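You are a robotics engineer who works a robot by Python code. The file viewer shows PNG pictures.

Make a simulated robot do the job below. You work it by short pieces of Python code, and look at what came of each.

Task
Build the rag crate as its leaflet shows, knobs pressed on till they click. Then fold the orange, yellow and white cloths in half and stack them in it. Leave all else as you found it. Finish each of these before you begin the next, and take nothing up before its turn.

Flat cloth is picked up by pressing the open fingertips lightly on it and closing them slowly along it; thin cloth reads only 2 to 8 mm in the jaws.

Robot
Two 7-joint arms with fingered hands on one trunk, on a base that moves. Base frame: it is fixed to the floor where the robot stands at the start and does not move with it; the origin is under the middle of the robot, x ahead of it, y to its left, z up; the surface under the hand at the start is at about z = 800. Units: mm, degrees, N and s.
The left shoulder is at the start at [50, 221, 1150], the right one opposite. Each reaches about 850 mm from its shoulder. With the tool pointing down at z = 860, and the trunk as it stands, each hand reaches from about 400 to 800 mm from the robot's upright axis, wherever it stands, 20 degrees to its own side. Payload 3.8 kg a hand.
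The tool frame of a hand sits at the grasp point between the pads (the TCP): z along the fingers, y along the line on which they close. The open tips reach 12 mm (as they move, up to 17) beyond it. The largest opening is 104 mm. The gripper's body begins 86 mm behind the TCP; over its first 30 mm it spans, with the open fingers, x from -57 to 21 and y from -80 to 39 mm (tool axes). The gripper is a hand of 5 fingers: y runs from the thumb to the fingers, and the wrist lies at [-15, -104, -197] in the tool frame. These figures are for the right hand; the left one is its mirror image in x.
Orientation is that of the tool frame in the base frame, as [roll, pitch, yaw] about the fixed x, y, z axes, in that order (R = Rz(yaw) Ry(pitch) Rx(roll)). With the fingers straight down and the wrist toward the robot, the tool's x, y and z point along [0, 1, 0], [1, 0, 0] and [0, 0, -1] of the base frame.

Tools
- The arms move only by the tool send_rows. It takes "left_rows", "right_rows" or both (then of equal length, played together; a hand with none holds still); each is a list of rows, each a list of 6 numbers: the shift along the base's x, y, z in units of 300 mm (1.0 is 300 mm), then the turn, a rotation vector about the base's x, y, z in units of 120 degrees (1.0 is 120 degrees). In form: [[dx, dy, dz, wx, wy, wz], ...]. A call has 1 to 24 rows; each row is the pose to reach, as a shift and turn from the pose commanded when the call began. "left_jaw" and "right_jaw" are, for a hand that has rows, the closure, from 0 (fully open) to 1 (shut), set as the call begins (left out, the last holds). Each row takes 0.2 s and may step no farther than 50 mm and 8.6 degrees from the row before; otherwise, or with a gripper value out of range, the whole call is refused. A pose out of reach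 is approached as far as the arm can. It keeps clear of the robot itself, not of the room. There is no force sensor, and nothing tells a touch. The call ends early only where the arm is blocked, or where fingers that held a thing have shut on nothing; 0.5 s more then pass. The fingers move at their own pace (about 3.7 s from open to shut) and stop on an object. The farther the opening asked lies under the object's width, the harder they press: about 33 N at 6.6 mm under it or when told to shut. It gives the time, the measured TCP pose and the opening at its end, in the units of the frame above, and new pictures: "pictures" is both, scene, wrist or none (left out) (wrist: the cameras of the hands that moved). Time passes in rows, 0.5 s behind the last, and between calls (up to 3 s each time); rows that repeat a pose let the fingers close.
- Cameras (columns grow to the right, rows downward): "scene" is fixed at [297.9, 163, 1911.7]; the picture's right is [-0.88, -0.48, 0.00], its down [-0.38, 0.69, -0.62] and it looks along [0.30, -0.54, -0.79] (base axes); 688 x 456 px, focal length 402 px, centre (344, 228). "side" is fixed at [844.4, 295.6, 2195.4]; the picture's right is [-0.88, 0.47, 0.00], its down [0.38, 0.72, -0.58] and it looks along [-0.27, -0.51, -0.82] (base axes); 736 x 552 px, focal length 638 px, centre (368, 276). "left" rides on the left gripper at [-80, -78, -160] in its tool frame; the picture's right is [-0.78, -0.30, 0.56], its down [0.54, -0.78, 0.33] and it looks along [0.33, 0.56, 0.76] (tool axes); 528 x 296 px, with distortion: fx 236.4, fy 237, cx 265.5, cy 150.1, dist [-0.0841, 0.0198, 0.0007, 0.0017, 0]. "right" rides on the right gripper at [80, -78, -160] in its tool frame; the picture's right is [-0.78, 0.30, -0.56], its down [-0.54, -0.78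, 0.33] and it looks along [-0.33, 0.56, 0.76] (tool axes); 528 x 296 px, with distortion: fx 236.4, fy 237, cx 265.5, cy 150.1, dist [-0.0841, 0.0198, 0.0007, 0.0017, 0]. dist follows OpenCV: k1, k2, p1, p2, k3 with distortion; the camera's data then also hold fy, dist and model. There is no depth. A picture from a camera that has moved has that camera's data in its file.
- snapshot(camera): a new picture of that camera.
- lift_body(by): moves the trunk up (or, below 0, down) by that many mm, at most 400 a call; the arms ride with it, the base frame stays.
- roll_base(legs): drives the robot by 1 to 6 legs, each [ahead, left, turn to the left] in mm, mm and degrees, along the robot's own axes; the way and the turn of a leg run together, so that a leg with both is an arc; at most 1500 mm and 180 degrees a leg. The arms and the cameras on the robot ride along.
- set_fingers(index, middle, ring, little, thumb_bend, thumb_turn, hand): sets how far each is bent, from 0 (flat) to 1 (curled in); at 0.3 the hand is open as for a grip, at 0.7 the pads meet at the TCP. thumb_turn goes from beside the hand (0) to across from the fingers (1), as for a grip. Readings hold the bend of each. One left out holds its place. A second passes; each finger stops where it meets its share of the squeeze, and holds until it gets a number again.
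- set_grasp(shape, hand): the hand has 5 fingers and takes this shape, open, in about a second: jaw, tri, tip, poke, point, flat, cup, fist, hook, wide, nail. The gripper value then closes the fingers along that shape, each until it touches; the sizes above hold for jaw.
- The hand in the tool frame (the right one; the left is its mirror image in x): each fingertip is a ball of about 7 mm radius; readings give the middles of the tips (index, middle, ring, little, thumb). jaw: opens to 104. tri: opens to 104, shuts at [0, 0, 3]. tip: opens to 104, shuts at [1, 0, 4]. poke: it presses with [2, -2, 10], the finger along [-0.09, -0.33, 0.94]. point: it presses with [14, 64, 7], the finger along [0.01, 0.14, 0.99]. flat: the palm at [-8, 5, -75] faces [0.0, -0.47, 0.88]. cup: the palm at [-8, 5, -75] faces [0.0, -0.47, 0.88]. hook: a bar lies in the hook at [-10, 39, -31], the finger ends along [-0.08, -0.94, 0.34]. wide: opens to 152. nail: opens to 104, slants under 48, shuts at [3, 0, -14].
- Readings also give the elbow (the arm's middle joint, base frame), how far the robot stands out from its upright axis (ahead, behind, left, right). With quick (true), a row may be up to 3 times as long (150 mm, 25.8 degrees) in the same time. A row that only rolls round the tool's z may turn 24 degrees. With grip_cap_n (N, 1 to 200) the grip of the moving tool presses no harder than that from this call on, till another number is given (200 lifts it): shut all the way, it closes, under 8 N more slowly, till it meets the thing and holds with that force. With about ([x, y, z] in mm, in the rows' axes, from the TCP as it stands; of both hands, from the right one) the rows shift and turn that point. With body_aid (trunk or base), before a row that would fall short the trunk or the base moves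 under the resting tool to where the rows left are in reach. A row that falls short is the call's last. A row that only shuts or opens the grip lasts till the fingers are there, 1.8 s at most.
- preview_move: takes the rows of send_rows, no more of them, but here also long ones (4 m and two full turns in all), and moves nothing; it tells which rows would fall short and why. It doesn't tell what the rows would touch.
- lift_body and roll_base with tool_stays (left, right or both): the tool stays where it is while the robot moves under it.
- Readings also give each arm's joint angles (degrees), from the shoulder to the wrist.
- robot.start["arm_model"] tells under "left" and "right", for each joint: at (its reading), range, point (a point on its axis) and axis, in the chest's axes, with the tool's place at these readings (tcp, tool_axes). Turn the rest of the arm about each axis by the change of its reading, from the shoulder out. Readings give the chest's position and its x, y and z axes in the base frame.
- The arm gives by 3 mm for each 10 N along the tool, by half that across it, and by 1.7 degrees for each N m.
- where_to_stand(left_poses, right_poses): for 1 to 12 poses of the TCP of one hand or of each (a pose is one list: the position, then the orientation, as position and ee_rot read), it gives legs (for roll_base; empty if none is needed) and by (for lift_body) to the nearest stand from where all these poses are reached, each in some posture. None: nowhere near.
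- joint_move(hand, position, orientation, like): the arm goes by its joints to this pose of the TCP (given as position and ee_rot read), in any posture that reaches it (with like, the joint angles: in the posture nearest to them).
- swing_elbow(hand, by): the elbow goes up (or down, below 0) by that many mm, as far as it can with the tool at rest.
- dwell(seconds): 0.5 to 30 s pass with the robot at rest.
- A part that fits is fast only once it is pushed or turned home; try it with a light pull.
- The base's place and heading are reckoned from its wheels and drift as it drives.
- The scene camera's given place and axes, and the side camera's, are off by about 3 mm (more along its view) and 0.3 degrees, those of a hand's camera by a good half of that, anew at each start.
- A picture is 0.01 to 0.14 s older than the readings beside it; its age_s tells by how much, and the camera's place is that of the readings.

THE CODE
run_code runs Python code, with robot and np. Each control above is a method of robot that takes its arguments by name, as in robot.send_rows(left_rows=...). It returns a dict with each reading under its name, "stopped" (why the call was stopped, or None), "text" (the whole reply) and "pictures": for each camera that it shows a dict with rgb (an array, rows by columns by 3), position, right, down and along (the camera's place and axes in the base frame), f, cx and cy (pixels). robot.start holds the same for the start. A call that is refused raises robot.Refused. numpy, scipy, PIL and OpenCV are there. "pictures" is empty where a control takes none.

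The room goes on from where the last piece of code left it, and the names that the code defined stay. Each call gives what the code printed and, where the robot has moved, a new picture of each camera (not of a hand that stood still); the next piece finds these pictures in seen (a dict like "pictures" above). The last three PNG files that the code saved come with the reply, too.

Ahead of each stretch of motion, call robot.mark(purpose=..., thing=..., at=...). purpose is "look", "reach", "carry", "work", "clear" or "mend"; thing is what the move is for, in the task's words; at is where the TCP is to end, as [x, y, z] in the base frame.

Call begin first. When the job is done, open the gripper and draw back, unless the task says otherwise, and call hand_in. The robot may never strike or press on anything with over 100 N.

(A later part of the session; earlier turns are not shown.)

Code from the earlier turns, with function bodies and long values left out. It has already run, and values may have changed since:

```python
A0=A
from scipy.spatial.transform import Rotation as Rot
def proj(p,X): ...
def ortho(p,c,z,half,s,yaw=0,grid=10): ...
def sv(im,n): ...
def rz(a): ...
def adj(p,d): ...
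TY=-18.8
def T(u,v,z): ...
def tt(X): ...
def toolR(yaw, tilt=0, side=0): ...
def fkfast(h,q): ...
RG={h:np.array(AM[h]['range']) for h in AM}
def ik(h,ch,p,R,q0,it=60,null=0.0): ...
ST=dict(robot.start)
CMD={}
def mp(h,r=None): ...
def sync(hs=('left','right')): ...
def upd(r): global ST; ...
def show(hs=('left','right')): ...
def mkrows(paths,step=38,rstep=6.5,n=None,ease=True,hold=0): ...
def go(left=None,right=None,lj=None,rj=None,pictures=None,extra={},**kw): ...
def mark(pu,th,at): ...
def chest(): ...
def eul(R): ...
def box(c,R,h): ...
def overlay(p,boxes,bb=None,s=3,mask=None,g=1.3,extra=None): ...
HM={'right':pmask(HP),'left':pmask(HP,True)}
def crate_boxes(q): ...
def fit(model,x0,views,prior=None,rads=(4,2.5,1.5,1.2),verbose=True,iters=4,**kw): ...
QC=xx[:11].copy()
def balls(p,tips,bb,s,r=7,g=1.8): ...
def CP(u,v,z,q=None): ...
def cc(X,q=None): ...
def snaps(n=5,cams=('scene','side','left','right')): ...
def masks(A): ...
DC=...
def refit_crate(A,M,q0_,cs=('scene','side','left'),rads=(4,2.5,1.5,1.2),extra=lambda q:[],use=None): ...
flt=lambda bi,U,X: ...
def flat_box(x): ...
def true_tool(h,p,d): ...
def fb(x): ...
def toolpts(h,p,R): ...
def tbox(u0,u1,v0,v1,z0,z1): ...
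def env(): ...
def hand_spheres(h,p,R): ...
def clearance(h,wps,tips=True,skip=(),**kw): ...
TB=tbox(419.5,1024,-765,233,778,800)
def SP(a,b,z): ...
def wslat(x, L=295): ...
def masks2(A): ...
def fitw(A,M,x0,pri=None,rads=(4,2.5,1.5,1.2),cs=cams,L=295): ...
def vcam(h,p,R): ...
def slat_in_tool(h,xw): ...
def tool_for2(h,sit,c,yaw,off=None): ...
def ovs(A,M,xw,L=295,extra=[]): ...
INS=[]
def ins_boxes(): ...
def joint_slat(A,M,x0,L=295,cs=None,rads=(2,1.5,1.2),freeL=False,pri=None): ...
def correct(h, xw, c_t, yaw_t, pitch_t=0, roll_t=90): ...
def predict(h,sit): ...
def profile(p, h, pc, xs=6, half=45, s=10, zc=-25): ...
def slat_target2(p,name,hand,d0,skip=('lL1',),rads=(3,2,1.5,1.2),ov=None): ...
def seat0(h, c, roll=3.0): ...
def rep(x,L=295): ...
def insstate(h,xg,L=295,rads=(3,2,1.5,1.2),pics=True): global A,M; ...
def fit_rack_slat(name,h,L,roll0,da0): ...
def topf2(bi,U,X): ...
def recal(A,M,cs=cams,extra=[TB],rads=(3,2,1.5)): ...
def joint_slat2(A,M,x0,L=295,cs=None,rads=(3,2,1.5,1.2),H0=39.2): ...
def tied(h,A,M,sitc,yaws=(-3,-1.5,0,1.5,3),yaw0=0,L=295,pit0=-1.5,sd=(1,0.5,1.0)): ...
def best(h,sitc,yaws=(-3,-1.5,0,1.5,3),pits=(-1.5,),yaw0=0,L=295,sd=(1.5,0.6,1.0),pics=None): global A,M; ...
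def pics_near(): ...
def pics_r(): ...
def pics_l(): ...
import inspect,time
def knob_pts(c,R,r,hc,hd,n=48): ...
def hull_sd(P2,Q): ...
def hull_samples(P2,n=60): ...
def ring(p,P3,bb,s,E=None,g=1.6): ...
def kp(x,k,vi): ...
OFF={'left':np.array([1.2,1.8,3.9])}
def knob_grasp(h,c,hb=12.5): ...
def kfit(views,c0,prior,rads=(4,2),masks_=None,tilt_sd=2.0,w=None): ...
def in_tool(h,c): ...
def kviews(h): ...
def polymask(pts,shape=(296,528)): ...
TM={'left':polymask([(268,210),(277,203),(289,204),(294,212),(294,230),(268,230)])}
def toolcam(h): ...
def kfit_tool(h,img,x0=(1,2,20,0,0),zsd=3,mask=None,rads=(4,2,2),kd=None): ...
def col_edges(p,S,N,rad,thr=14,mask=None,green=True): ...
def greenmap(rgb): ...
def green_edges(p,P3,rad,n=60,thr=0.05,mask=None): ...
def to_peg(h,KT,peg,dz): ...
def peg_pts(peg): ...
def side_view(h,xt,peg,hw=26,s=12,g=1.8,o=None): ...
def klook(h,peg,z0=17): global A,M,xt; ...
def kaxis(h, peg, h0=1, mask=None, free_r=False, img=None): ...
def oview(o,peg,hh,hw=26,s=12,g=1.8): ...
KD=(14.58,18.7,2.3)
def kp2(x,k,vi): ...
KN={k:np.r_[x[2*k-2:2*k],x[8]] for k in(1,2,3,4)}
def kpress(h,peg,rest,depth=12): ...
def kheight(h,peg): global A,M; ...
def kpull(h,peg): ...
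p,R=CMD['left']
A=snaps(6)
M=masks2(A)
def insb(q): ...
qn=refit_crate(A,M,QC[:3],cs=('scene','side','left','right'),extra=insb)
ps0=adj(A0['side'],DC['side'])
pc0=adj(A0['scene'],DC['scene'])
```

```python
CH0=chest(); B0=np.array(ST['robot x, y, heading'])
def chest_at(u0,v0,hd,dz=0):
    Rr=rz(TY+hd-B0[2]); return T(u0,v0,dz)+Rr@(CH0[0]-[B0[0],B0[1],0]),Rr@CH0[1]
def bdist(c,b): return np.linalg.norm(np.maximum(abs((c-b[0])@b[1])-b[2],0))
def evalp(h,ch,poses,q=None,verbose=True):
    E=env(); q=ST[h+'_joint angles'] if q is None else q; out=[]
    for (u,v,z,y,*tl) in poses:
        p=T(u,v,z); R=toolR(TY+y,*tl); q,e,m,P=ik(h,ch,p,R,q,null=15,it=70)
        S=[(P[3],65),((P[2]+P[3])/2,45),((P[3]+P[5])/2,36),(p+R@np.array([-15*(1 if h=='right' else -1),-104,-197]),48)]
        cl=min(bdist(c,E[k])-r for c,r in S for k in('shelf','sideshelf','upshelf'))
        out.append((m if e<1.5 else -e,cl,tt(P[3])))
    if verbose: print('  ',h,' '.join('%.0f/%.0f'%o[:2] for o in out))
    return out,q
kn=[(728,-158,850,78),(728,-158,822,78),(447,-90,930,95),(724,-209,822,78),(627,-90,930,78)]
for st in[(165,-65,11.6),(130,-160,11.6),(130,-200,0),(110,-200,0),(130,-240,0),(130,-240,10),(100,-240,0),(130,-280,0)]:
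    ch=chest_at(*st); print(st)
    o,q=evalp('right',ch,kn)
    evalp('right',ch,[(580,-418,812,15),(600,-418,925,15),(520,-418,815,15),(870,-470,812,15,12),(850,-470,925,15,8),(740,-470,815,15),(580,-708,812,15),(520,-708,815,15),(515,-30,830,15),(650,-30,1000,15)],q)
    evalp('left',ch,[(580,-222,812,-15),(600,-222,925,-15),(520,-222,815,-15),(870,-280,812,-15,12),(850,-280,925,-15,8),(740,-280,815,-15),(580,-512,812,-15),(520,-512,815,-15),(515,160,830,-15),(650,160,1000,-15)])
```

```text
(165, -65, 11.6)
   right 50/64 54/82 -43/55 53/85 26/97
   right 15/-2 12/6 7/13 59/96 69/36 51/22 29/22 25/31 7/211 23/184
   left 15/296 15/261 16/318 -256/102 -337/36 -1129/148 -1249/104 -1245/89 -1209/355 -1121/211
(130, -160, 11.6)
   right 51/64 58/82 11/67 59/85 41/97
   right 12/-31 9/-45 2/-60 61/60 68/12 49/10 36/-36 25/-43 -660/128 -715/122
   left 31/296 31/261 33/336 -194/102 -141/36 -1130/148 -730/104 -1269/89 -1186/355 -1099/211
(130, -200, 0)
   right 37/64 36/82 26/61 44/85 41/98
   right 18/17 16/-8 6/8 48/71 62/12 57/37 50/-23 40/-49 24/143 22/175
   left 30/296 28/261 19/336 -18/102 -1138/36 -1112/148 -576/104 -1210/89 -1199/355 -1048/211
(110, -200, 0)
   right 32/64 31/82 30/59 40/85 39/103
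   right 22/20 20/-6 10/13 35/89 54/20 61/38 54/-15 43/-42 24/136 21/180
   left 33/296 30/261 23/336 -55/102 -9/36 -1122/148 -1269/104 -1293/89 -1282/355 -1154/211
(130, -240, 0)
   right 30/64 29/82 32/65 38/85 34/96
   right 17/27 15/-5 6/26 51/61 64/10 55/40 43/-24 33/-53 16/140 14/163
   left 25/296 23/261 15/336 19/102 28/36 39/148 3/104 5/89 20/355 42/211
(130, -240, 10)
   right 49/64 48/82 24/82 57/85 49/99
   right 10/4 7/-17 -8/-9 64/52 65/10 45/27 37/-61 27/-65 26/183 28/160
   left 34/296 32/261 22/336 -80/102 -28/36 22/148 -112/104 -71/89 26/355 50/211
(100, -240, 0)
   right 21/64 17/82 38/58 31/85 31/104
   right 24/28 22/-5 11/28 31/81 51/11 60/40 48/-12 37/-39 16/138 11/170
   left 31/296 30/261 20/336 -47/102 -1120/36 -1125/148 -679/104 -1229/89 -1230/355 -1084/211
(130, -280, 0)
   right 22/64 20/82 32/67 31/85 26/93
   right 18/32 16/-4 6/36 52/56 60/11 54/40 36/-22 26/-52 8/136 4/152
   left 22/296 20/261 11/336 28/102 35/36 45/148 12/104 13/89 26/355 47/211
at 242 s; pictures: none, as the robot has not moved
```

```python
def ik2(h,ch,p,R,q0,ez,it=50):
    pc=ch[1].T@(p-ch[0]); Rc=ch[1].T@R; q=np.array(q0,float); lo,hi=RG[h].T; up=ch[1][2]
    for k in range(it):
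        t,Rt,P,Ax=fkfast(h,q); e=np.r_[pc-t,300*Rot.from_matrix(Rc@Rt.T).as_rotvec()]
        J=np.r_[np.cross(Ax,t-P).T,300*Ax.T]; Je=np.r_[np.cross(Ax[:3],P[3]-P[:3])@up,0,0,0,0]
        w=0.25 if k<it-12 else 0.0; ee=ez-(ch[0][2]+P[3]@up)
        Jf=np.vstack([J,w*Je]); ef=np.r_[e,w*ee]
        if k>=it-12 and np.linalg.norm(e)<.05: break
        dq=np.degrees(np.linalg.solve(Jf.T@Jf+30*np.eye(7),Jf.T@ef)); dq*=min(1,15/max(1e-9,abs(dq).max())); q=np.clip(q+dq,lo,hi)
    return q,np.linalg.norm(e),min((q-lo).min(),(hi-q).min()),(ch[1]@P.T).T+ch[0]
QS={'right':np.array([26,70,-25,100,90,-50,20.]),'left':np.array([26,70,-25,100,90,-50,20.])}
def scan(h,ch,pose,ezs=(980,1020,1060,1100)):
    u,v,z,y,*tl=pose; p=T(u,v,z); R=toolR(TY+y,*tl); E=env(); out=[]
    for ez in ezs:
        q,e,m,P=ik2(h,ch,p,R,QS[h],ez)
        S=[(P[3],65),((P[2]+P[3])/2,45),((P[3]+P[5])/2,36)]
        cl=min(bdist(c,E[k])-r for c,r in S for k in('shelf','sideshelf','upshelf'))
        out.append((m if e<1.5 else -min(e,99),cl,P[3][2]))
    return out
def best_(h,ch,poses):
    s=''
    for ps_ in poses:
        o=scan(h,ch,ps_); b=max(o,key=lambda a:min(a[0],a[1]/2.5)); s+=' %.0f/%.0f@%.0f'%b
    return s
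SETS={'orange':([(580,-418,812,15),(600,-418,925,15),(520,-418,815,15)],[(580,-222,812,-15),(600,-222,925,-15),(520,-222,815,-15)]),
 'white':([(870,-470,812,15,12),(850,-470,925,15,8),(740,-470,815,15)],[(870,-280,812,-15,12),(850,-280,925,-15,8),(740,-280,815,-15)]),
 'yellow':([(580,-708,812,15),(600,-708,925,15),(520,-708,815,15)],[(580,-512,812,-15),(600,-512,925,-15),(520,-512,815,-15)]),
 'crate':([(515,-30,830,15),(560,-30,830,15),(650,-30,1000,15)],[(515,160,830,-15),(560,160,830,-15),(650,160,1000,-15)])}
t0=time.time()
for st in[(130,-200,0),(110,-240,0),(130,-240,-10),(130,-280,-10),(130,-240,-25),(130,-300,-20),(100,-130,10),(80,0,5)]:
    ch=chest_at(*st); print(st)
    for n,(r_,l_) in SETS.items(): print('   %-7s R'%n,best_('right',ch,r_),' L',best_('left',ch,l_))
print(time.time()-t0)
```

```text
(130, -200, 0)
   orange  R  18/56@1060 16/58@1060 6/25@1100  L  30/300@1100 28/303@1100 19/301@1100
   white   R  48/77@1060 60/71@1060 57/65@1060  L  -7/203@1083 19/179@1100 31/235@1060
   yellow  R  44/55@1060 48/57@1060 22/57@1060  L  -88/269@1051 -81/284@1103 -56/248@1016
   crate   R  24/128@1020 24/128@1020 19/197@1100  L  15/523@1060 23/477@1060 37/376@1100
(110, -240, 0)
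   orange  R  21/55@1020 20/54@1060 9/25@1100  L  29/334@1100 27/321@1100 18/342@1100
   white   R  39/76@1060 53/70@1060 61/57@1060  L  -9/213@1074 22/188@1100 36/245@1060
   yellow  R  46/55@1020 40/55@1020 36/55@1020  L  2/238@1060 2/285@1100 4/232@1020
   crate   R  16/125@1020 16/156@1060 8/191@1100  L  24/525@1060 31/480@1060 44/379@1100
(130, -240, -10)
   orange  R  26/55@1020 24/55@1020 13/52@1060  L  17/292@1100 15/299@1100 7/293@1100
   white   R  21/97@1060 36/79@1060 59/59@1060  L  42/179@1060 47/160@1100 53/222@1060
   yellow  R  49/55@1020 40/55@1020 38/55@1020  L  16/238@1020 17/260@1100 16/233@1020
   crate   R  6/126@1020 5/131@1020 -51/178@1110  L  17/531@980 23/487@980 35/372@1060
(130, -280, -10)
   orange  R  26/55@1020 25/55@1020 14/52@1060  L  14/323@1100 11/315@1100 4/329@1100
   white   R  24/83@1060 34/70@1060 52/55@1020  L  49/181@1060 54/163@1100 52/228@1060
   yellow  R  43/55@1020 41/55@1020 32/55@1020  L  24/240@1020 25/247@1100 24/233@1020
   crate   R  -25/118@1017 -49/118@1017 -99/131@1047  L  23/528@980 30/486@980 35/373@1060
(130, -240, -25)
   orange  R  39/55@1020 38/57@1060 25/55@1020  L  6/326@1020 3/278@1100 -25/380@980
   white   R  -52/119@1075 -26/94@1114 32/68@1060  L  66/162@1060 53/142@1100 41/195@1100
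   yellow  R  60/55@1020 39/55@1020 50/55@1020  L  34/205@1100 22/200@1100 30/210@1100
   crate   R  -86/86@970 -99/86@973 -99/93@1009  L  16/525@980 21/484@980 27/362@1020
(130, -300, -20)
   orange  R  36/55@1020 34/55@1020 23/55@1020  L  6/364@1020 2/321@1100 -43/425@980
   white   R  -30/90@1074 -6/61@1114 33/55@1020  L  67/173@1060 57/156@1100 41/212@1100
   yellow  R  49/55@1020 41/55@1020 36/55@1020  L  37/208@1100 23/206@1100 30/211@1100
   crate   R  -99/47@963 -99/48@968 -99/68@1011  L  22/520@980 26/480@980 25/359@1020
(100, -130, 10)
   orange  R  20/55@1020 18/55@1020 10/55@1020  L  27/360@1020 26/324@1100 30/385@1020
   white   R  40/101@1060 57/97@1060 61/71@1060  L  -99/251@1076 -99/222@1126 -99/268@1045
   yellow  R  31/65@1060 43/63@1060 30/55@1020  L  -99/392@962 -99/322@1000 -99/369@946
   crate   R  27/196@1100 34/191@1100 24/206@1100  L  20/510@1060 29/460@1100 43/372@1100
(80, 0, 5)
   orange  R  41/103@1060 40/103@1060 30/75@1020  L  5/355@1060 5/332@1100 9/393@1020
   white   R  -67/189@1042 -26/215@1129 46/118@1020  L  -99/258@1083 -99/232@1128 -99/254@1096
   yellow  R  -23/109@1084 -17/32@1127 29/86@1033  L  -99/359@990 -99/286@1040 -99/421@956
   crate   R  16/186@1100 25/193@1100 31/216@1100  L  17/465@1100 26/430@1100 38/354@1100
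8.86391544342041
at 242 s; pictures: none, as the robot has not moved
```

```python
for st in[(125,-245,-8),(135,-250,-9),(120,-240,-5)]:
    ch=chest_at(*st); print(st)
    o,q=evalp('right',ch,[(538,-104,929,90,14),(728,-158,850,78),(728,-158,822,78),(728,-158,822,70),(447,-90,930,95),(447,-90,930,78),(724,-209,822,70),(627,-90,930,78),(627,-90,930,60)]); print([np.round(a[2]) for a in o])
    evalp('left',ch,[(630,221,946,-76),(620,72,960,-90,15)])
    for n,(r_,l_) in SETS.items(): print('   %-7s R'%n,best_('right',ch,r_),' L',best_('left',ch,l_))
vc=vcam('left',T(615,80,965),toolR(TY-90,12))
print(tt(vc['position']),proj(vc,np.array([CP(-90,-155,905),CP(90,-155,905),CP(-90,155,905),CP(-90,-155,940)])))
```

```text
(125, -245, -8)
   right 37/33 4/64 -41/82 11/93 30/61 31/53 23/96 20/106 22/92
[array([ 424., -555., 1121.]), array([ 420., -388., 1098.]), array([ 413., -369., 1094.]), array([ 424., -420., 1077.]), array([ 433., -520., 1123.]), array([ 432., -524., 1130.]), array([ 427., -485., 1071.]), array([ 436., -469., 1124.]), array([ 437., -481., 1133.])]
   left 23/185 28/131
   orange  R  25/55@1020 23/55@1020 13/52@1060  L  19/305@1100 17/306@1100 9/307@1100
   white   R  26/91@1060 39/76@1060 61/57@1060  L  38/184@1060 44/165@1100 52/228@1060
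   yellow  R  48/55@1020 41/55@1020 37/55@1020  L  14/236@1020 15/272@1100 15/233@1020
   crate   R  7/126@1020 6/131@1020 -42/180@1108  L  19/530@1020 26/485@1020 38/380@1100
(135, -250, -9)
   right 35/32 7/64 -15/82 11/93 28/60 29/54 23/96 19/103 21/90
[array([ 431., -558., 1122.]), array([ 431., -411., 1095.]), array([ 419., -378., 1088.]), array([ 431., -432., 1077.]), array([ 440., -521., 1126.]), array([ 439., -525., 1132.]), array([ 432., -494., 1070.]), array([ 443., -473., 1125.]), array([ 443., -484., 1133.])]
   left 25/185 27/131
   orange  R  24/55@1020 22/55@1020 12/52@1060  L  16/297@1100 14/303@1100 6/298@1100
   white   R  32/81@1060 40/71@1060 60/56@1060  L  43/179@1060 48/160@1100 53/223@1060
   yellow  R  46/55@1020 41/55@1020 35/55@1020  L  17/239@1020 18/255@1100 17/233@1020
   crate   R  5/125@1020 4/130@1020 -55/172@1111  L  18/530@980 24/487@980 36/372@1060
(120, -240, -5)
   right 42/30 15/64 11/82 18/93 34/61 32/54 29/96 25/104 27/90
[array([ 429., -557., 1126.]), array([ 435., -421., 1093.]), array([ 429., -403., 1081.]), array([ 433., -437., 1075.]), array([ 438., -520., 1123.]), array([ 438., -525., 1131.]), array([ 432., -494., 1070.]), array([ 443., -473., 1123.]), array([ 443., -484., 1133.])]
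   left 22/185 27/131
   orange  R  23/55@1020 22/55@1020 11/52@1060  L  23/314@1100 21/310@1100 13/317@1100
   white   R  32/84@1060 45/73@1060 64/58@1060  L  29/192@1060 36/172@1100 45/233@1060
   yellow  R  48/55@1020 40/55@1020 37/55@1020  L  9/243@1060 10/291@1100 10/233@1020
   crate   R  11/125@1020 10/129@1020 1/194@1100  L  20/530@1020 27/485@1020 40/379@1100
[ 535.3  189.1 1106.3] [[ 376.8   38.3]
 [ 267.5  118.7]
 [1205.1  494. ]
 [ 367.4   15.6]]
at 242 s; pictures: none, as the robot has not moved
```

```python
pts=np.array([CP(-90,-155,900),CP(-90,-155,935),CP(90,-155,900),CP(90,-155,935)])
for u,v,z,y,tl in[(520,90,965,-90,15),(500,90,965,-75,15),(520,100,965,-70,20),(540,100,960,-80,20),(520,110,960,-60,20)]:
    vc=vcam('left',T(u,v,z),toolR(TY+y,tl)); uv=proj(vc,pts); print((u,v,z,y,tl),np.round(tt(vc['position'])),np.round(uv).tolist(),[bool(HM['left'][int(np.clip(b,0,295)),int(np.clip(a,0,527))]) for a,b in uv])
    evalp('left',chest(),[(u,v,z,y,tl)]); evalp('left',chest_at(125,-243,-7),[(u,v,z,y,tl)])
o,q=evalp('right',chest_at(125,-243,-7),[(728,-158,850,52),(728,-158,822,52),(447,-90,930,60),(447,-90,905,60),(724,-209,822,52),(627,-90,930,52)]); print([np.round(a[2]) for a in o])
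print(tt(KN[3]),tt(KN[4]))
```

```text
(520, 90, 965, -90, 15) [ 440.  206. 1100.] [[319.0, 88.0], [306.0, 70.0], [228.0, 154.0], [213.0, 143.0]] [False, False, True, True]
   left 27/233
   left 18/233
(500, 90, 965, -75, 15) [ 393.  182. 1100.] [[339.0, 84.0], [326.0, 65.0], [241.0, 134.0], [226.0, 122.0]] [False, False, True, True]
   left 14/292
   left 24/292
(520, 100, 965, -70, 20) [ 401.  193. 1090.] [[370.0, 78.0], [359.0, 57.0], [265.0, 126.0], [252.0, 113.0]] [False, False, False, False]
   left 16/293
   left 23/293
(540, 100, 960, -80, 20) [ 439.  212. 1085.] [[357.0, 75.0], [346.0, 55.0], [256.0, 134.0], [242.0, 121.0]] [False, False, True, True]
   left 26/247
   left 27/247
(520, 110, 960, -60, 20) [ 387.  181. 1085.] [[396.0, 66.0], [386.0, 42.0], [283.0, 106.0], [270.0, 92.0]] [False, False, False, False]
   left 10/320
   left 26/320
   right 22/103 21/117 29/59 30/71 31/96 24/93
[array([ 438., -471., 1103.]), array([ 432., -464., 1076.]), array([ 438., -516., 1135.]), array([ 436., -516., 1111.]), array([ 428., -515., 1073.]), array([ 441., -482., 1128.])]
[ 730.3 -157.5  808.8] [ 724.8 -208.7  808.8]
at 242 s; pictures: none, as the robot has not moved
```

```python
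Rk=toolR(TY+52); hov=np.r_[KN[3][:2],868]
WR=[(T(620,-150,930),toolR(TY+74,7)),(T(712,-160,895),toolR(TY+55)),(hov,Rk)]
WL=[(T(530,100,962),toolR(TY-70,20))]
clearance('right',WR); clearance('left',WL)
mark('reach','green knob',hov)
go(left=WL,right=WR,rj=1-39/104,extra=dict(grip_cap_n=7)); show()
def legs_to(u,v,hd):
    b=np.array(ST['robot x, y, heading']); d=T(u,v,0)[:2]-b[:2]; dh=TY+hd-b[2]; a=np.radians(dh)
    l=rz(-(b[2]+dh/2))[:2,:2]@d*(1 if abs(a)<1e-3 else (a/2)/np.sin(a/2)); return [[float(l[0]),float(l[1]),float(dh)]]
L=legs_to(125,-243,-7); print(L)
```

```text
right 8 rows; joint margin 12; near: {('tip', 'post1-1'): (18, 2), ('tip', 'rack'): (17, 7)}
left 5 rows; joint margin 18; near: {}
left pos [532.4 -74.8 963. ] tab [528.1 100.8 963. ] rot [159.9, -0.2, 1.3] w 37.2 q [30.8, 57.4, -22.1, 126.7, 101.0, -63.5, -38.1] elb [ 211.4  412.2 1007.9] cmd-meas [ 1.6 -1.3 -1. ]
right pos [ 640.8 -384.8  868.7] tab [ 730.6 -157.8  868.7] rot [-180.0, -0.2, 123.3] w 37.6 q [110.0, 61.0, -118.5, 104.0, 91.1, -34.2, 0.9] elb [ 467.3 -479.  1171.3] cmd-meas [-0.2  0.3 -0.7]
t 244.4 base [134.3, -115.0, -7.2] chest [145.6, -118.1, 1155.5] [0.9824, -0.1267, -0.1372] [-228.0, 229.0]
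[[-46.48784340775434, -176.47358934352152, -18.6]]
at 244 s; pictures: scene, right, left, side
```

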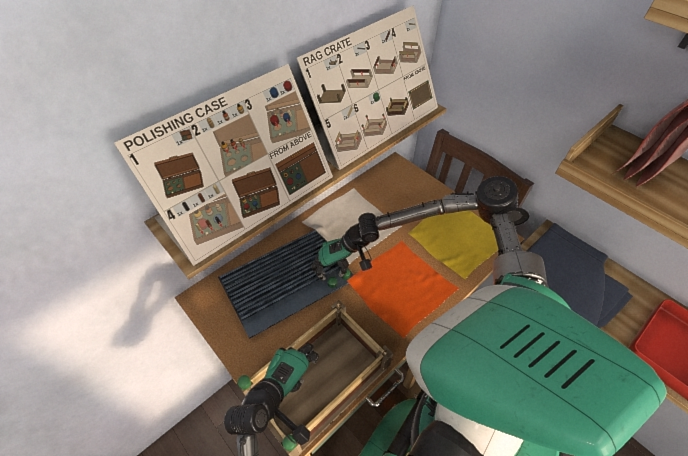

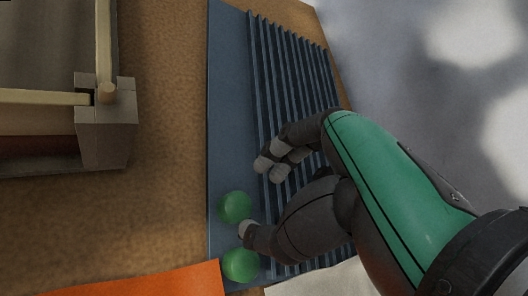

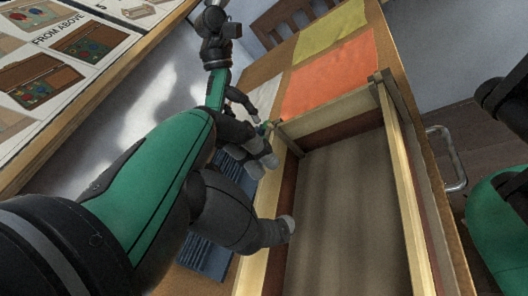

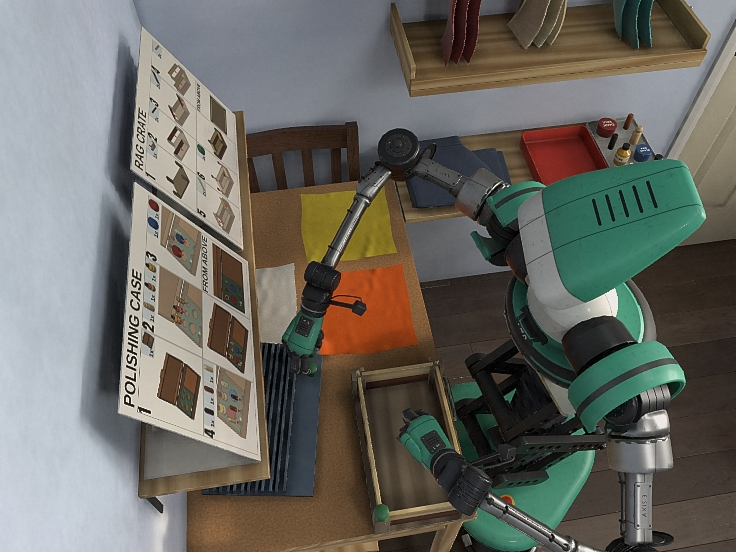

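```python
AO=snaps(6)
mark('reach','green knob',hov)
r=upd(robot.roll_base(legs=L,tool_stays='both')); print(r['text'][:900]); sync(); show()
b=ST['robot x, y, heading']; print(tt(np.r_[b[:2],0]),b[2]-TY,tt(np.array(ST['right_elbow'])))
```

```text
time: 248.9
left_position: [532.9, -72.7, 962.3]
left_ee_rot: [159.8, -0.2, 1.2]
left_gripper_width: 37.2
left_shape: tri
left_bend: [0.54, 0.55, 0.95, 0.96, 0.56, 1.0]
left_fingertips: [[-8.8, 27.0, 3.9], [8.4, 26.9, 4.2], [25.3, -7.3, -55.5], [36.4, -8.1, -61.6], [-0.1, -27.9, 3.9]]
left_joint angles: [-19.9, 53.3, 48.1, 109.0, 115.8, -88.5, -62.5]
left_elbow: [239.8, 151.9, 1001.0]
right_position: [642.3, -381.6, 868.8]
right_ee_rot: [180.0, -0.1, 123.6]
right_gripper_width: 37.6
right_shape: tri
right_bend: [0.54, 0.55, 0.95, 0.96, 0.56, 1.0]
right_fingertips: [[8.7, 27.5, 4.4], [-8.3, 27.3, 3.6], [-24.4, -7.7, -56.9], [-36.2, -8.2, -61.9], [0.1, -27.7, 3.4]]
right_joint angles: [96.3, -2.0, -104.3, 53.5, 101.5, -40.7, -6.7]
right_elbow: [268.9, -584.0, 1132.9]
trunk travel left (down, up): [-227.0, 229.0]
robot x, y, heading: [43.1, -273.4, -25.8]
stands out: [650.0, 350.0, 600.0, 3
left pos [532.9 -72.7 962.3] tab [527.9 102.9 962.3] rot [159.8, -0.2, 1.2] w 37.2 q [-19.9, 53.3, 48.1, 109.0, 115.8, -88.5, -62.5] elb [ 178.1  221.1 1001. ] cmd-meas [0. 0. 0.]
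right pos [ 642.3 -381.6  868.8] tab [ 731.  -154.3  868.8] rot [180.0, -0.1, 123.6] w 37.6 q [96.3, -2.0, -104.3, 53.5, 101.5, -40.7, -6.7] elb [ 442.8 -466.2 1132.9] cmd-meas [0. 0. 0.]
t 248.9 base [43.1, -273.4, -25.8] chest [50.8, -276.1, 1154.6] [0.8921, -0.4301, -0.1383] [-227.0, 229.0]
[ 128.9 -244.9    0. ] -7.0 [ 442.8 -466.2 1132.9]
at 249 s; pictures: scene, right, side
```

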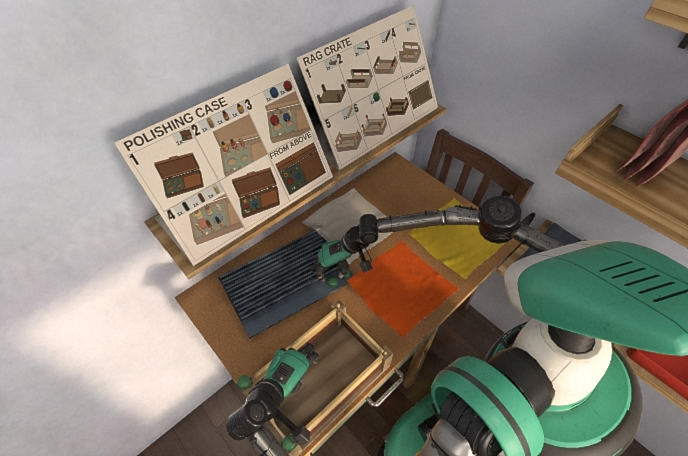

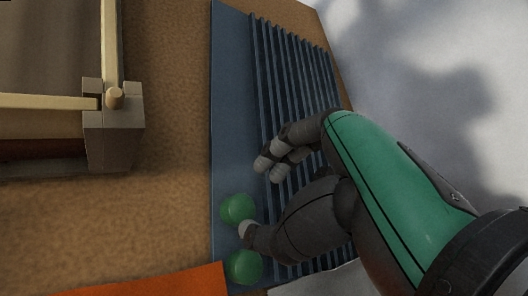

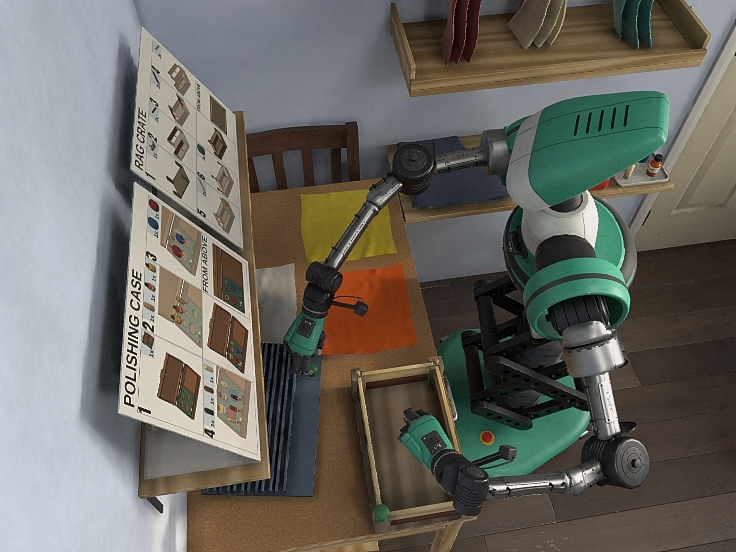

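```python
A=snaps(5); M=masks2(A)
DC['right']=np.array([0,2,-1.2,-.3,-.2,.4]); DC['left']=np.array([0.,0,3.5,-.3,-.4,.1])
recal(A,M,['left','right'],extra=[TB]+ins_boxes(),rads=(10,7,5,3,2,1.5)); recal(A,M,['left','right'],extra=[TB]+ins_boxes())
pr=adj(A['right'],DC['right'])
sv(overlay(pr,crate_boxes(QC)+ins_boxes()+[TB],None,2.5,mask=M['right'],g=1.5,extra=np.vstack([knob_pts(KN[k],np.eye(3),*KD)[:96] for k in(3,4)])),'a.png')
sv(overlay(adj(A['left'],DC['left']),crate_boxes(QC)+ins_boxes()+[TB],None,2.5,mask=M['left'],g=1.5),'b.png')
tp,tR=true_tool('right',A['right'],DC['right']); print(tp,tp-mp('right')[0])
sv(balls(pr,[tp+tR@np.array(f_) for f_ in np.array(ST['right_fingertips'])[[0,1,4]]],(205,130,315,260),7),'c.png')
```

```text
v0 n464/493 e0.24
   left [-1.5 -2.1  3.  -0.4 -0.5 -0.1]
 v0 n173/211 e0.13
   right [-2.3  3.8 -1.5 -0.3  0.1  0.6]
 v0 n464/493 e0.23
   left [-1.6 -2.1  3.  -0.3 -0.5 -0.1]
 v0 n171/211 e0.13
   right [-2.2  3.9 -1.5 -0.3  0.1  0.6]
[ 640.  -377.4  867.2] [-2.3  4.2 -1.6]
at 249 s; pictures: a.png, b.png, c.png
```

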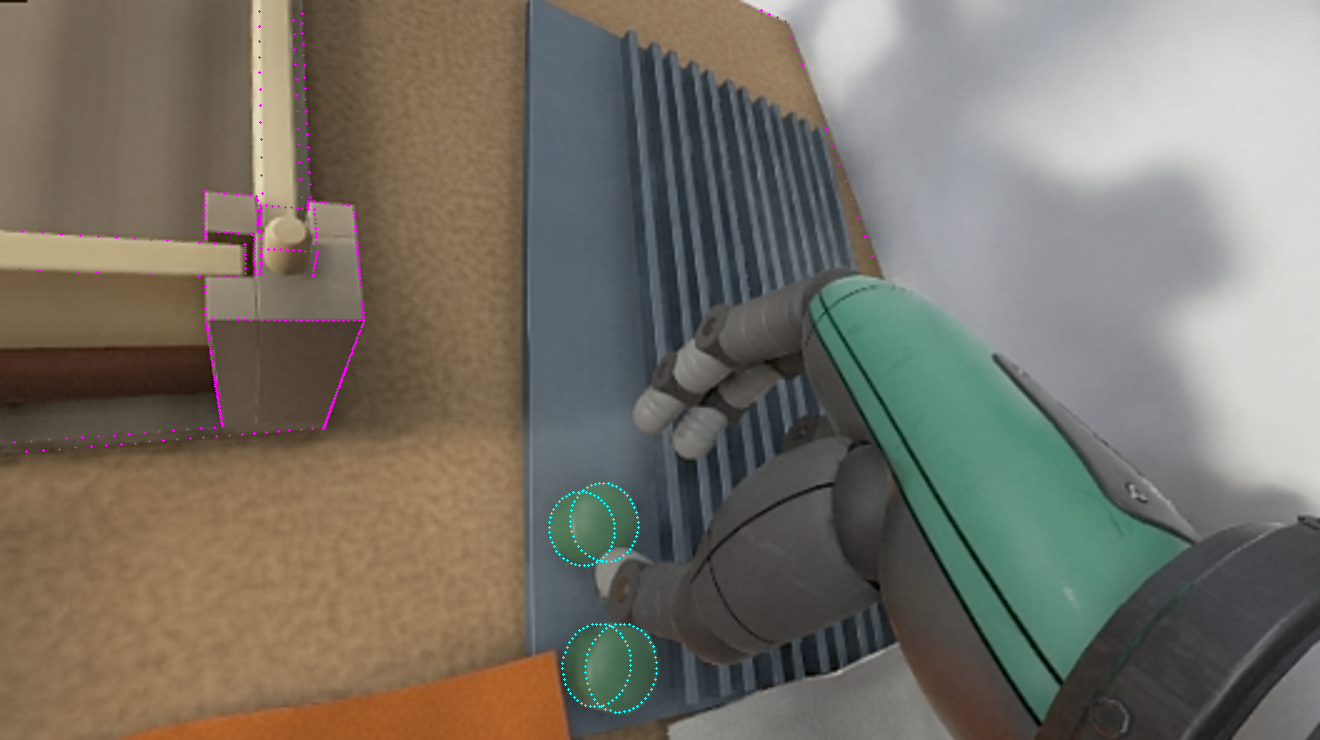

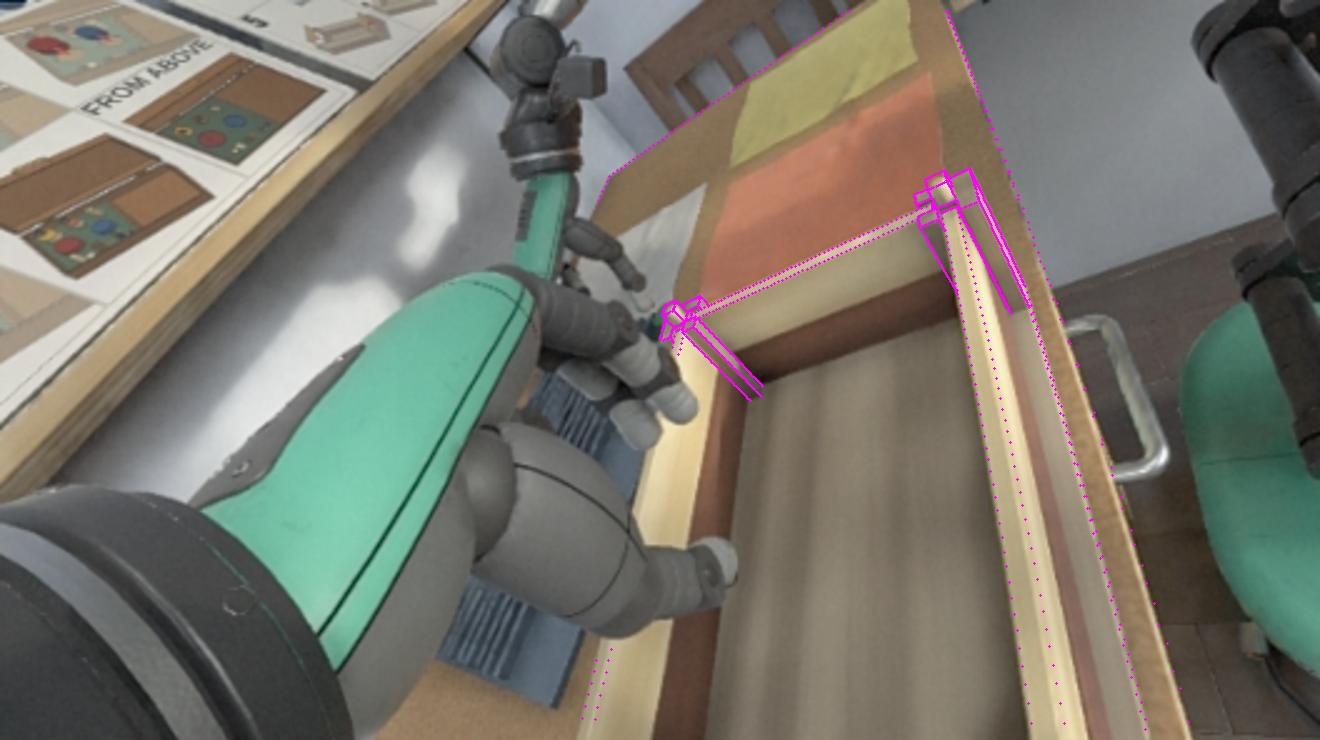

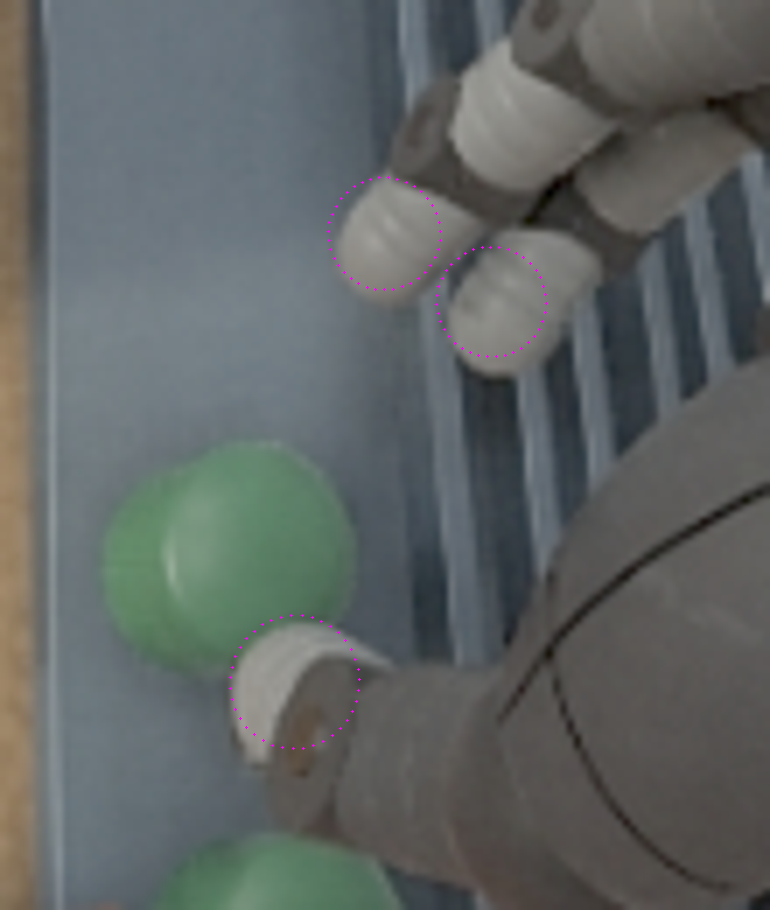

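```python
OFF['right']=np.array([-0.8,-1.3,-0.5])
TM['right']=polymask([(258,212),(250,203),(238,205),(232,214),(232,232),(258,232)])
xk=kfit([pr],KN[3],lambda x:(x[2]-808.6)/.3,tilt_sd=.1,rads=(3,1.5),masks_=[polymask([(236,222),(244,216),(256,216),(262,226),(236,240)])])
kt0=in_tool('right',xk[:3]); print(kt0)
p,R=CMD['right']; Rk=toolR(TY+52); g=p+R@kt0-Rk@np.array([-0.8,-1.3,17.8])+[0,0,0]; print(g,g-p)
mark('reach','green knob',g)
go(right=[(g+[0,0,18],Rk),(g,Rk)],n=4,ease=False); show(['right'])
A1=snaps(3,('right',)); kfit_tool('right',A1['right']['rgb'],(-1,-1,18,0,0),zsd=5,rads=(3,2,1.5)); sv(kfit_tool.im,'b.png')
go(right=[(g,Rk)],n=1,ease=False,rj=1,extra=dict(grip_cap_n=7))
show(['right']); print(ST['right_fingertips'])
A=snaps(4,('right',)); xt=kfit_tool('right',A['right']['rgb'],(-1,-1,18,0,0),zsd=5,mask=TM['right'],rads=(3,2,1.5)); sv(kfit_tool.im,'a.png')
```

```text
knob [ 640.6 -384.5  808.6   -0.    -0. ] err 0.10 [47]
[-6.1 -3.1 58.6]
[ 643.7 -387.   828. ] [  1.4  -5.4 -40.8]
right pos [ 644.1 -387.8  828.2] tab [ 734.7 -159.5  828.2] rot [-179.9, 0.0, 123.1] w 37.6 q [88.6, -2.8, -98.7, 49.3, 93.5, -41.0, -8.6] elb [ 439.1 -461.3 1096.9] cmd-meas [-0.4  0.8 -0.2]
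t 250.1 base [43.1, -273.4, -25.8] chest [51.1, -276.6, 1154.3] [0.8921, -0.43, -0.1389] [-227.0, 229.0]
in tool [-0.  -1.8 19.3 -2.4 -1.1] sd [0.2 0.2 0.5 1.1 1.3] err 0.17 120
right pos [ 643.8 -387.5  828.4] tab [ 734.3 -159.4  828.4] rot [-179.9, 0.0, 123.1] w 19.6 q [88.6, -2.8, -98.8, 49.4, 93.5, -41.0, -8.6] elb [ 439.1 -461.3 1096.9] cmd-meas [-0.1  0.5 -0.4]
t 251.6 base [43.1, -273.4, -25.8] chest [51.0, -276.5, 1154.2] [0.8921, -0.43, -0.1389] [-227.0, 229.0]
[[8.8, 15.4, 5.0], [-9.3, 18.0, 3.7], [-25.7, -7.6, -59.8], [-35.7, -8.1, -65.7], [0.0, -19.6, 2.8]]
in tool [-1.3 -2.7 19.4 -2.1 -2.1] sd [0.2 0.3 0.8 2.3 1.9] err 0.11 90
at 252 s; pictures: scene, right, side, b.png, a.png
```

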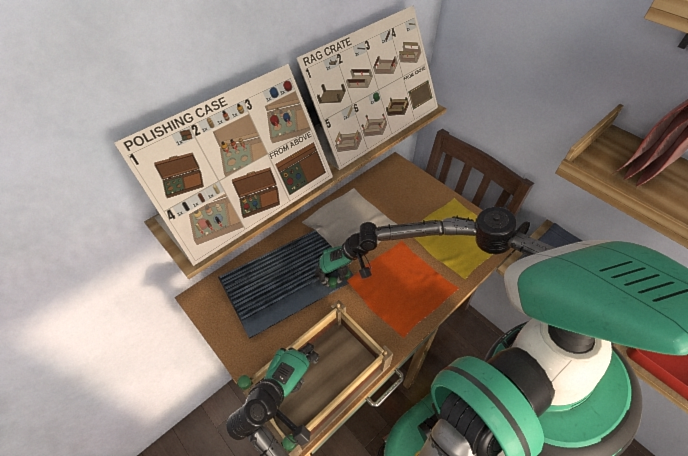

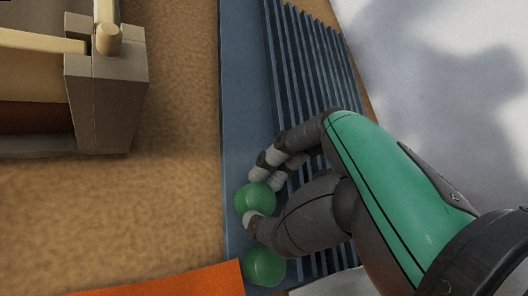

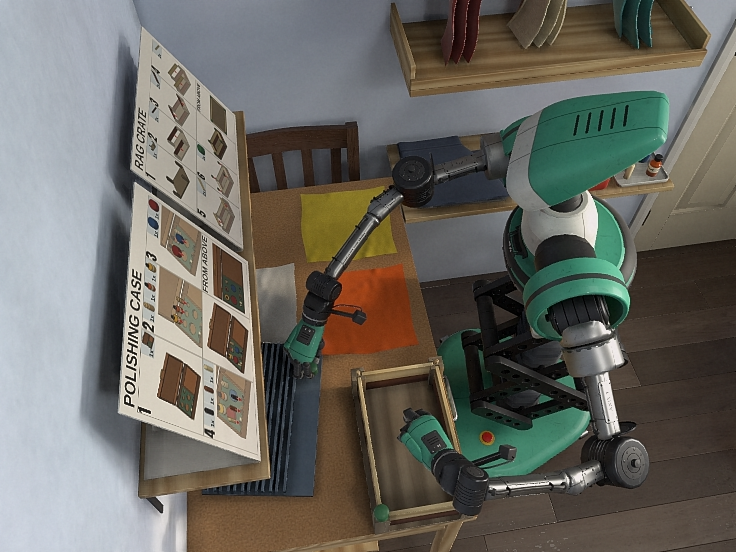

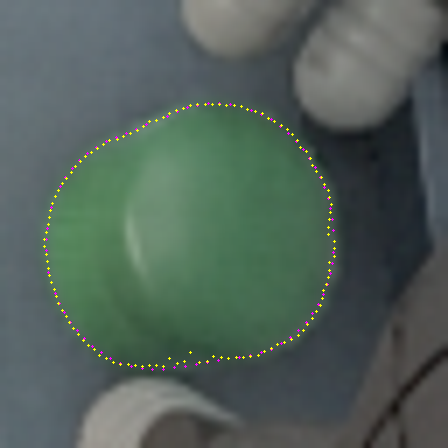

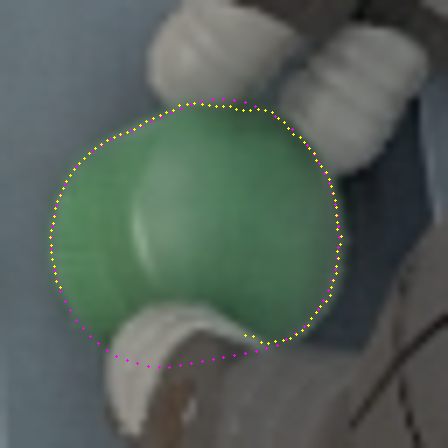

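```python
pegNR=CP(-90,-155,894.7); pegFR=CP(90,-155,894.7)
mark('carry','green knob',pegNR+[0,0,38])
go(right=[(g+[0,0,8],Rk)],n=2,ease=False); show(['right']); print(ST['right_fingertips'])
A=snaps(4,('right',)); xt=kfit_tool('right',A['right']['rgb'],(-1,-1,18,0,0),zsd=5,mask=TM['right'],rads=(3,2,1.5)); sv(kfit_tool.im,'a.png')
KT=np.array([-1.2,-2.4,18.5]); Rn=toolR(TY+55)
hov=pegNR+[0,0,21]-Rn@KT-[-2.3+.4,4.2-.6,-1.6+.5]
W=[(g+[0,0,35],Rk),(T(680,-160,935),Rk),(T(560,-140,948),Rn),(hov+[0,0,10]+rz(TY)@[28,-14,0],Rn),(hov,Rn)]
clearance('right',W)
```

```text
right pos [ 643.3 -387.4  836. ] tab [ 733.8 -159.4  836. ] rot [-179.9, -0.1, 123.1] w 19.8 q [87.4, -2.1, -94.7, 50.3, 89.5, -43.3, -7.9] elb [ 437.8 -463.5 1094. ] cmd-meas [ 0.4  0.4 -0. ]
t 252.5 base [43.1, -273.4, -25.8] chest [50.9, -276.5, 1154.8] [0.8922, -0.43, -0.1382] [-227.0, 229.0]
[[8.7, 16.0, 3.6], [-8.0, 17.8, 2.2], [-24.9, -5.8, -64.5], [-35.7, -5.5, -69.8], [0.0, -19.6, 2.8]]
in tool [-1.5 -2.4 19.6 -3.4 -3.1] sd [0.2 0.3 0.9 2.  1.8] err 0.12 90
right 11 rows; joint margin 22; near: {('tip', 'rack'): (13, 0), ('elbow', 'upshelf'): (14, 6), ('tip', 'post-1-1'): (14, 10)}
at 252 s; pictures: scene, right, side, a.png
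```

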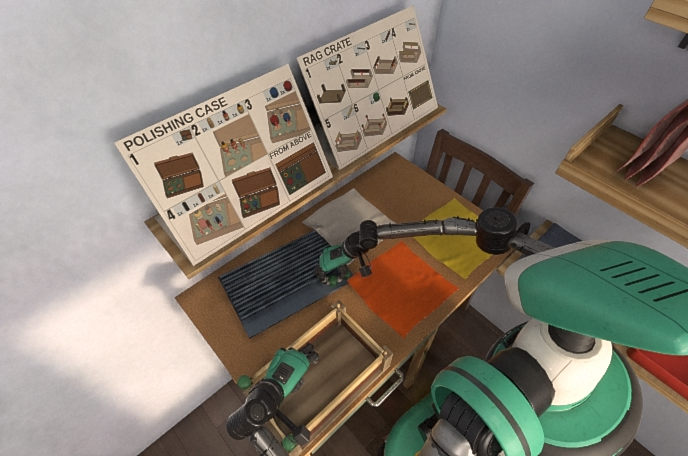

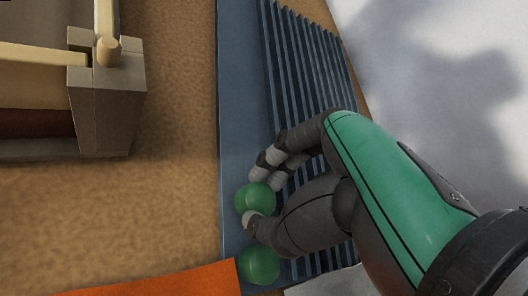

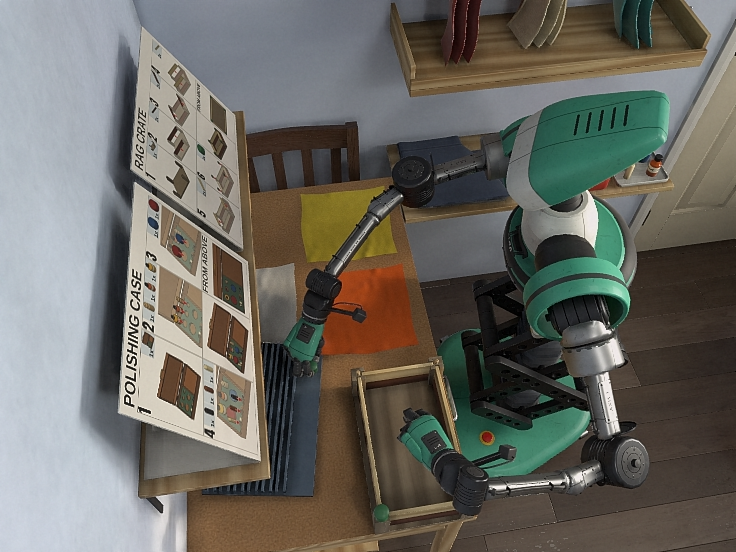

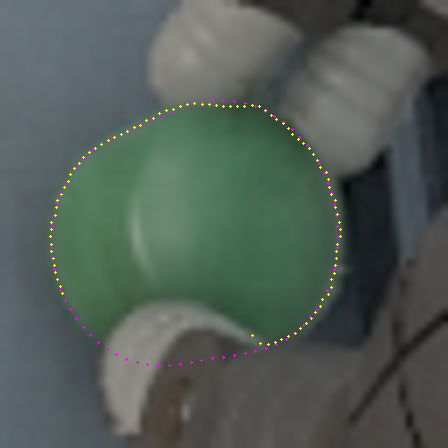

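```python
A=snaps(4,('side','scene')); ps=adj(A['side'],DC['side']); pc=adj(A['scene'],DC['scene'])
def edges_of(b,n=40):
    c,R_,h=b; P=[]
    for ax in range(3):
        o=[i for i in range(3) if i!=ax]
        for s1 in(-1,1):
            for s2 in(-1,1):
                X=np.zeros((n,3)); X[:,ax]=np.linspace(-h[ax],h[ax],n); X[:,o[0]]=s1*h[o[0]]; X[:,o[1]]=s2*h[o[1]]; P.append(c+X@R_.T)
    return np.vstack(P)
X=np.vstack([edges_of(tbox(-300,415,-850,-625,1190,1213)),edges_of(tbox(-300,412,-800,-548,840,866))])
sv(overlay(ps,[],(370,0,610,240),4,g=1.2,extra=X),'a.png'); sv(overlay(pc,[],(488,70,688,330),4,g=1.2,extra=X),'b.png')
def elbows(h,wps,null=4,**kw):
    V=mkrows({h:wps},**kw)[h]; q=ST[h+'_joint angles']; ch=chest(); o=[]
    for x in V:
        p=CMD[h][0]+x[:3]; R=Rot.from_rotvec(np.radians(x[3:])).as_matrix()@CMD[h][1]; q,e,m,P=ik(h,ch,p,R,q,null=null,it=16); o.append(np.round(tt(P[3])).astype(int).tolist()+[int(m)])
    return o
for nl in(0,4,15): print(elbows('right',W,nl))
```

```text
[[440, -469, 1106, 21], [442, -482, 1122, 24], [441, -504, 1142, 28], [438, -523, 1156, 32], [435, -538, 1165, 35], [431, -548, 1173, 37], [430, -551, 1180, 37], [431, -545, 1185, 35], [433, -534, 1188, 32], [436, -521, 1189, 29], [438, -507, 1187, 28]]
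[[440, -469, 1106, 21], [441, -482, 1121, 24], [441, -504, 1141, 28], [438, -523, 1154, 32], [435, -539, 1162, 35], [431, -549, 1169, 37], [430, -552, 1175, 38], [431, -546, 1179, 35], [434, -535, 1181, 32], [437, -522, 1181, 29], [439, -509, 1177, 28]]
[[440, -469, 1105, 21], [441, -482, 1119, 24], [441, -504, 1137, 28], [438, -524, 1148, 32], [435, -539, 1155, 35], [432, -550, 1160, 37], [431, -553, 1163, 38], [432, -547, 1165, 35], [435, -536, 1166, 32], [438, -524, 1165, 29], [440, -511, 1160, 28]]
at 252 s; pictures: a.png, b.png
```

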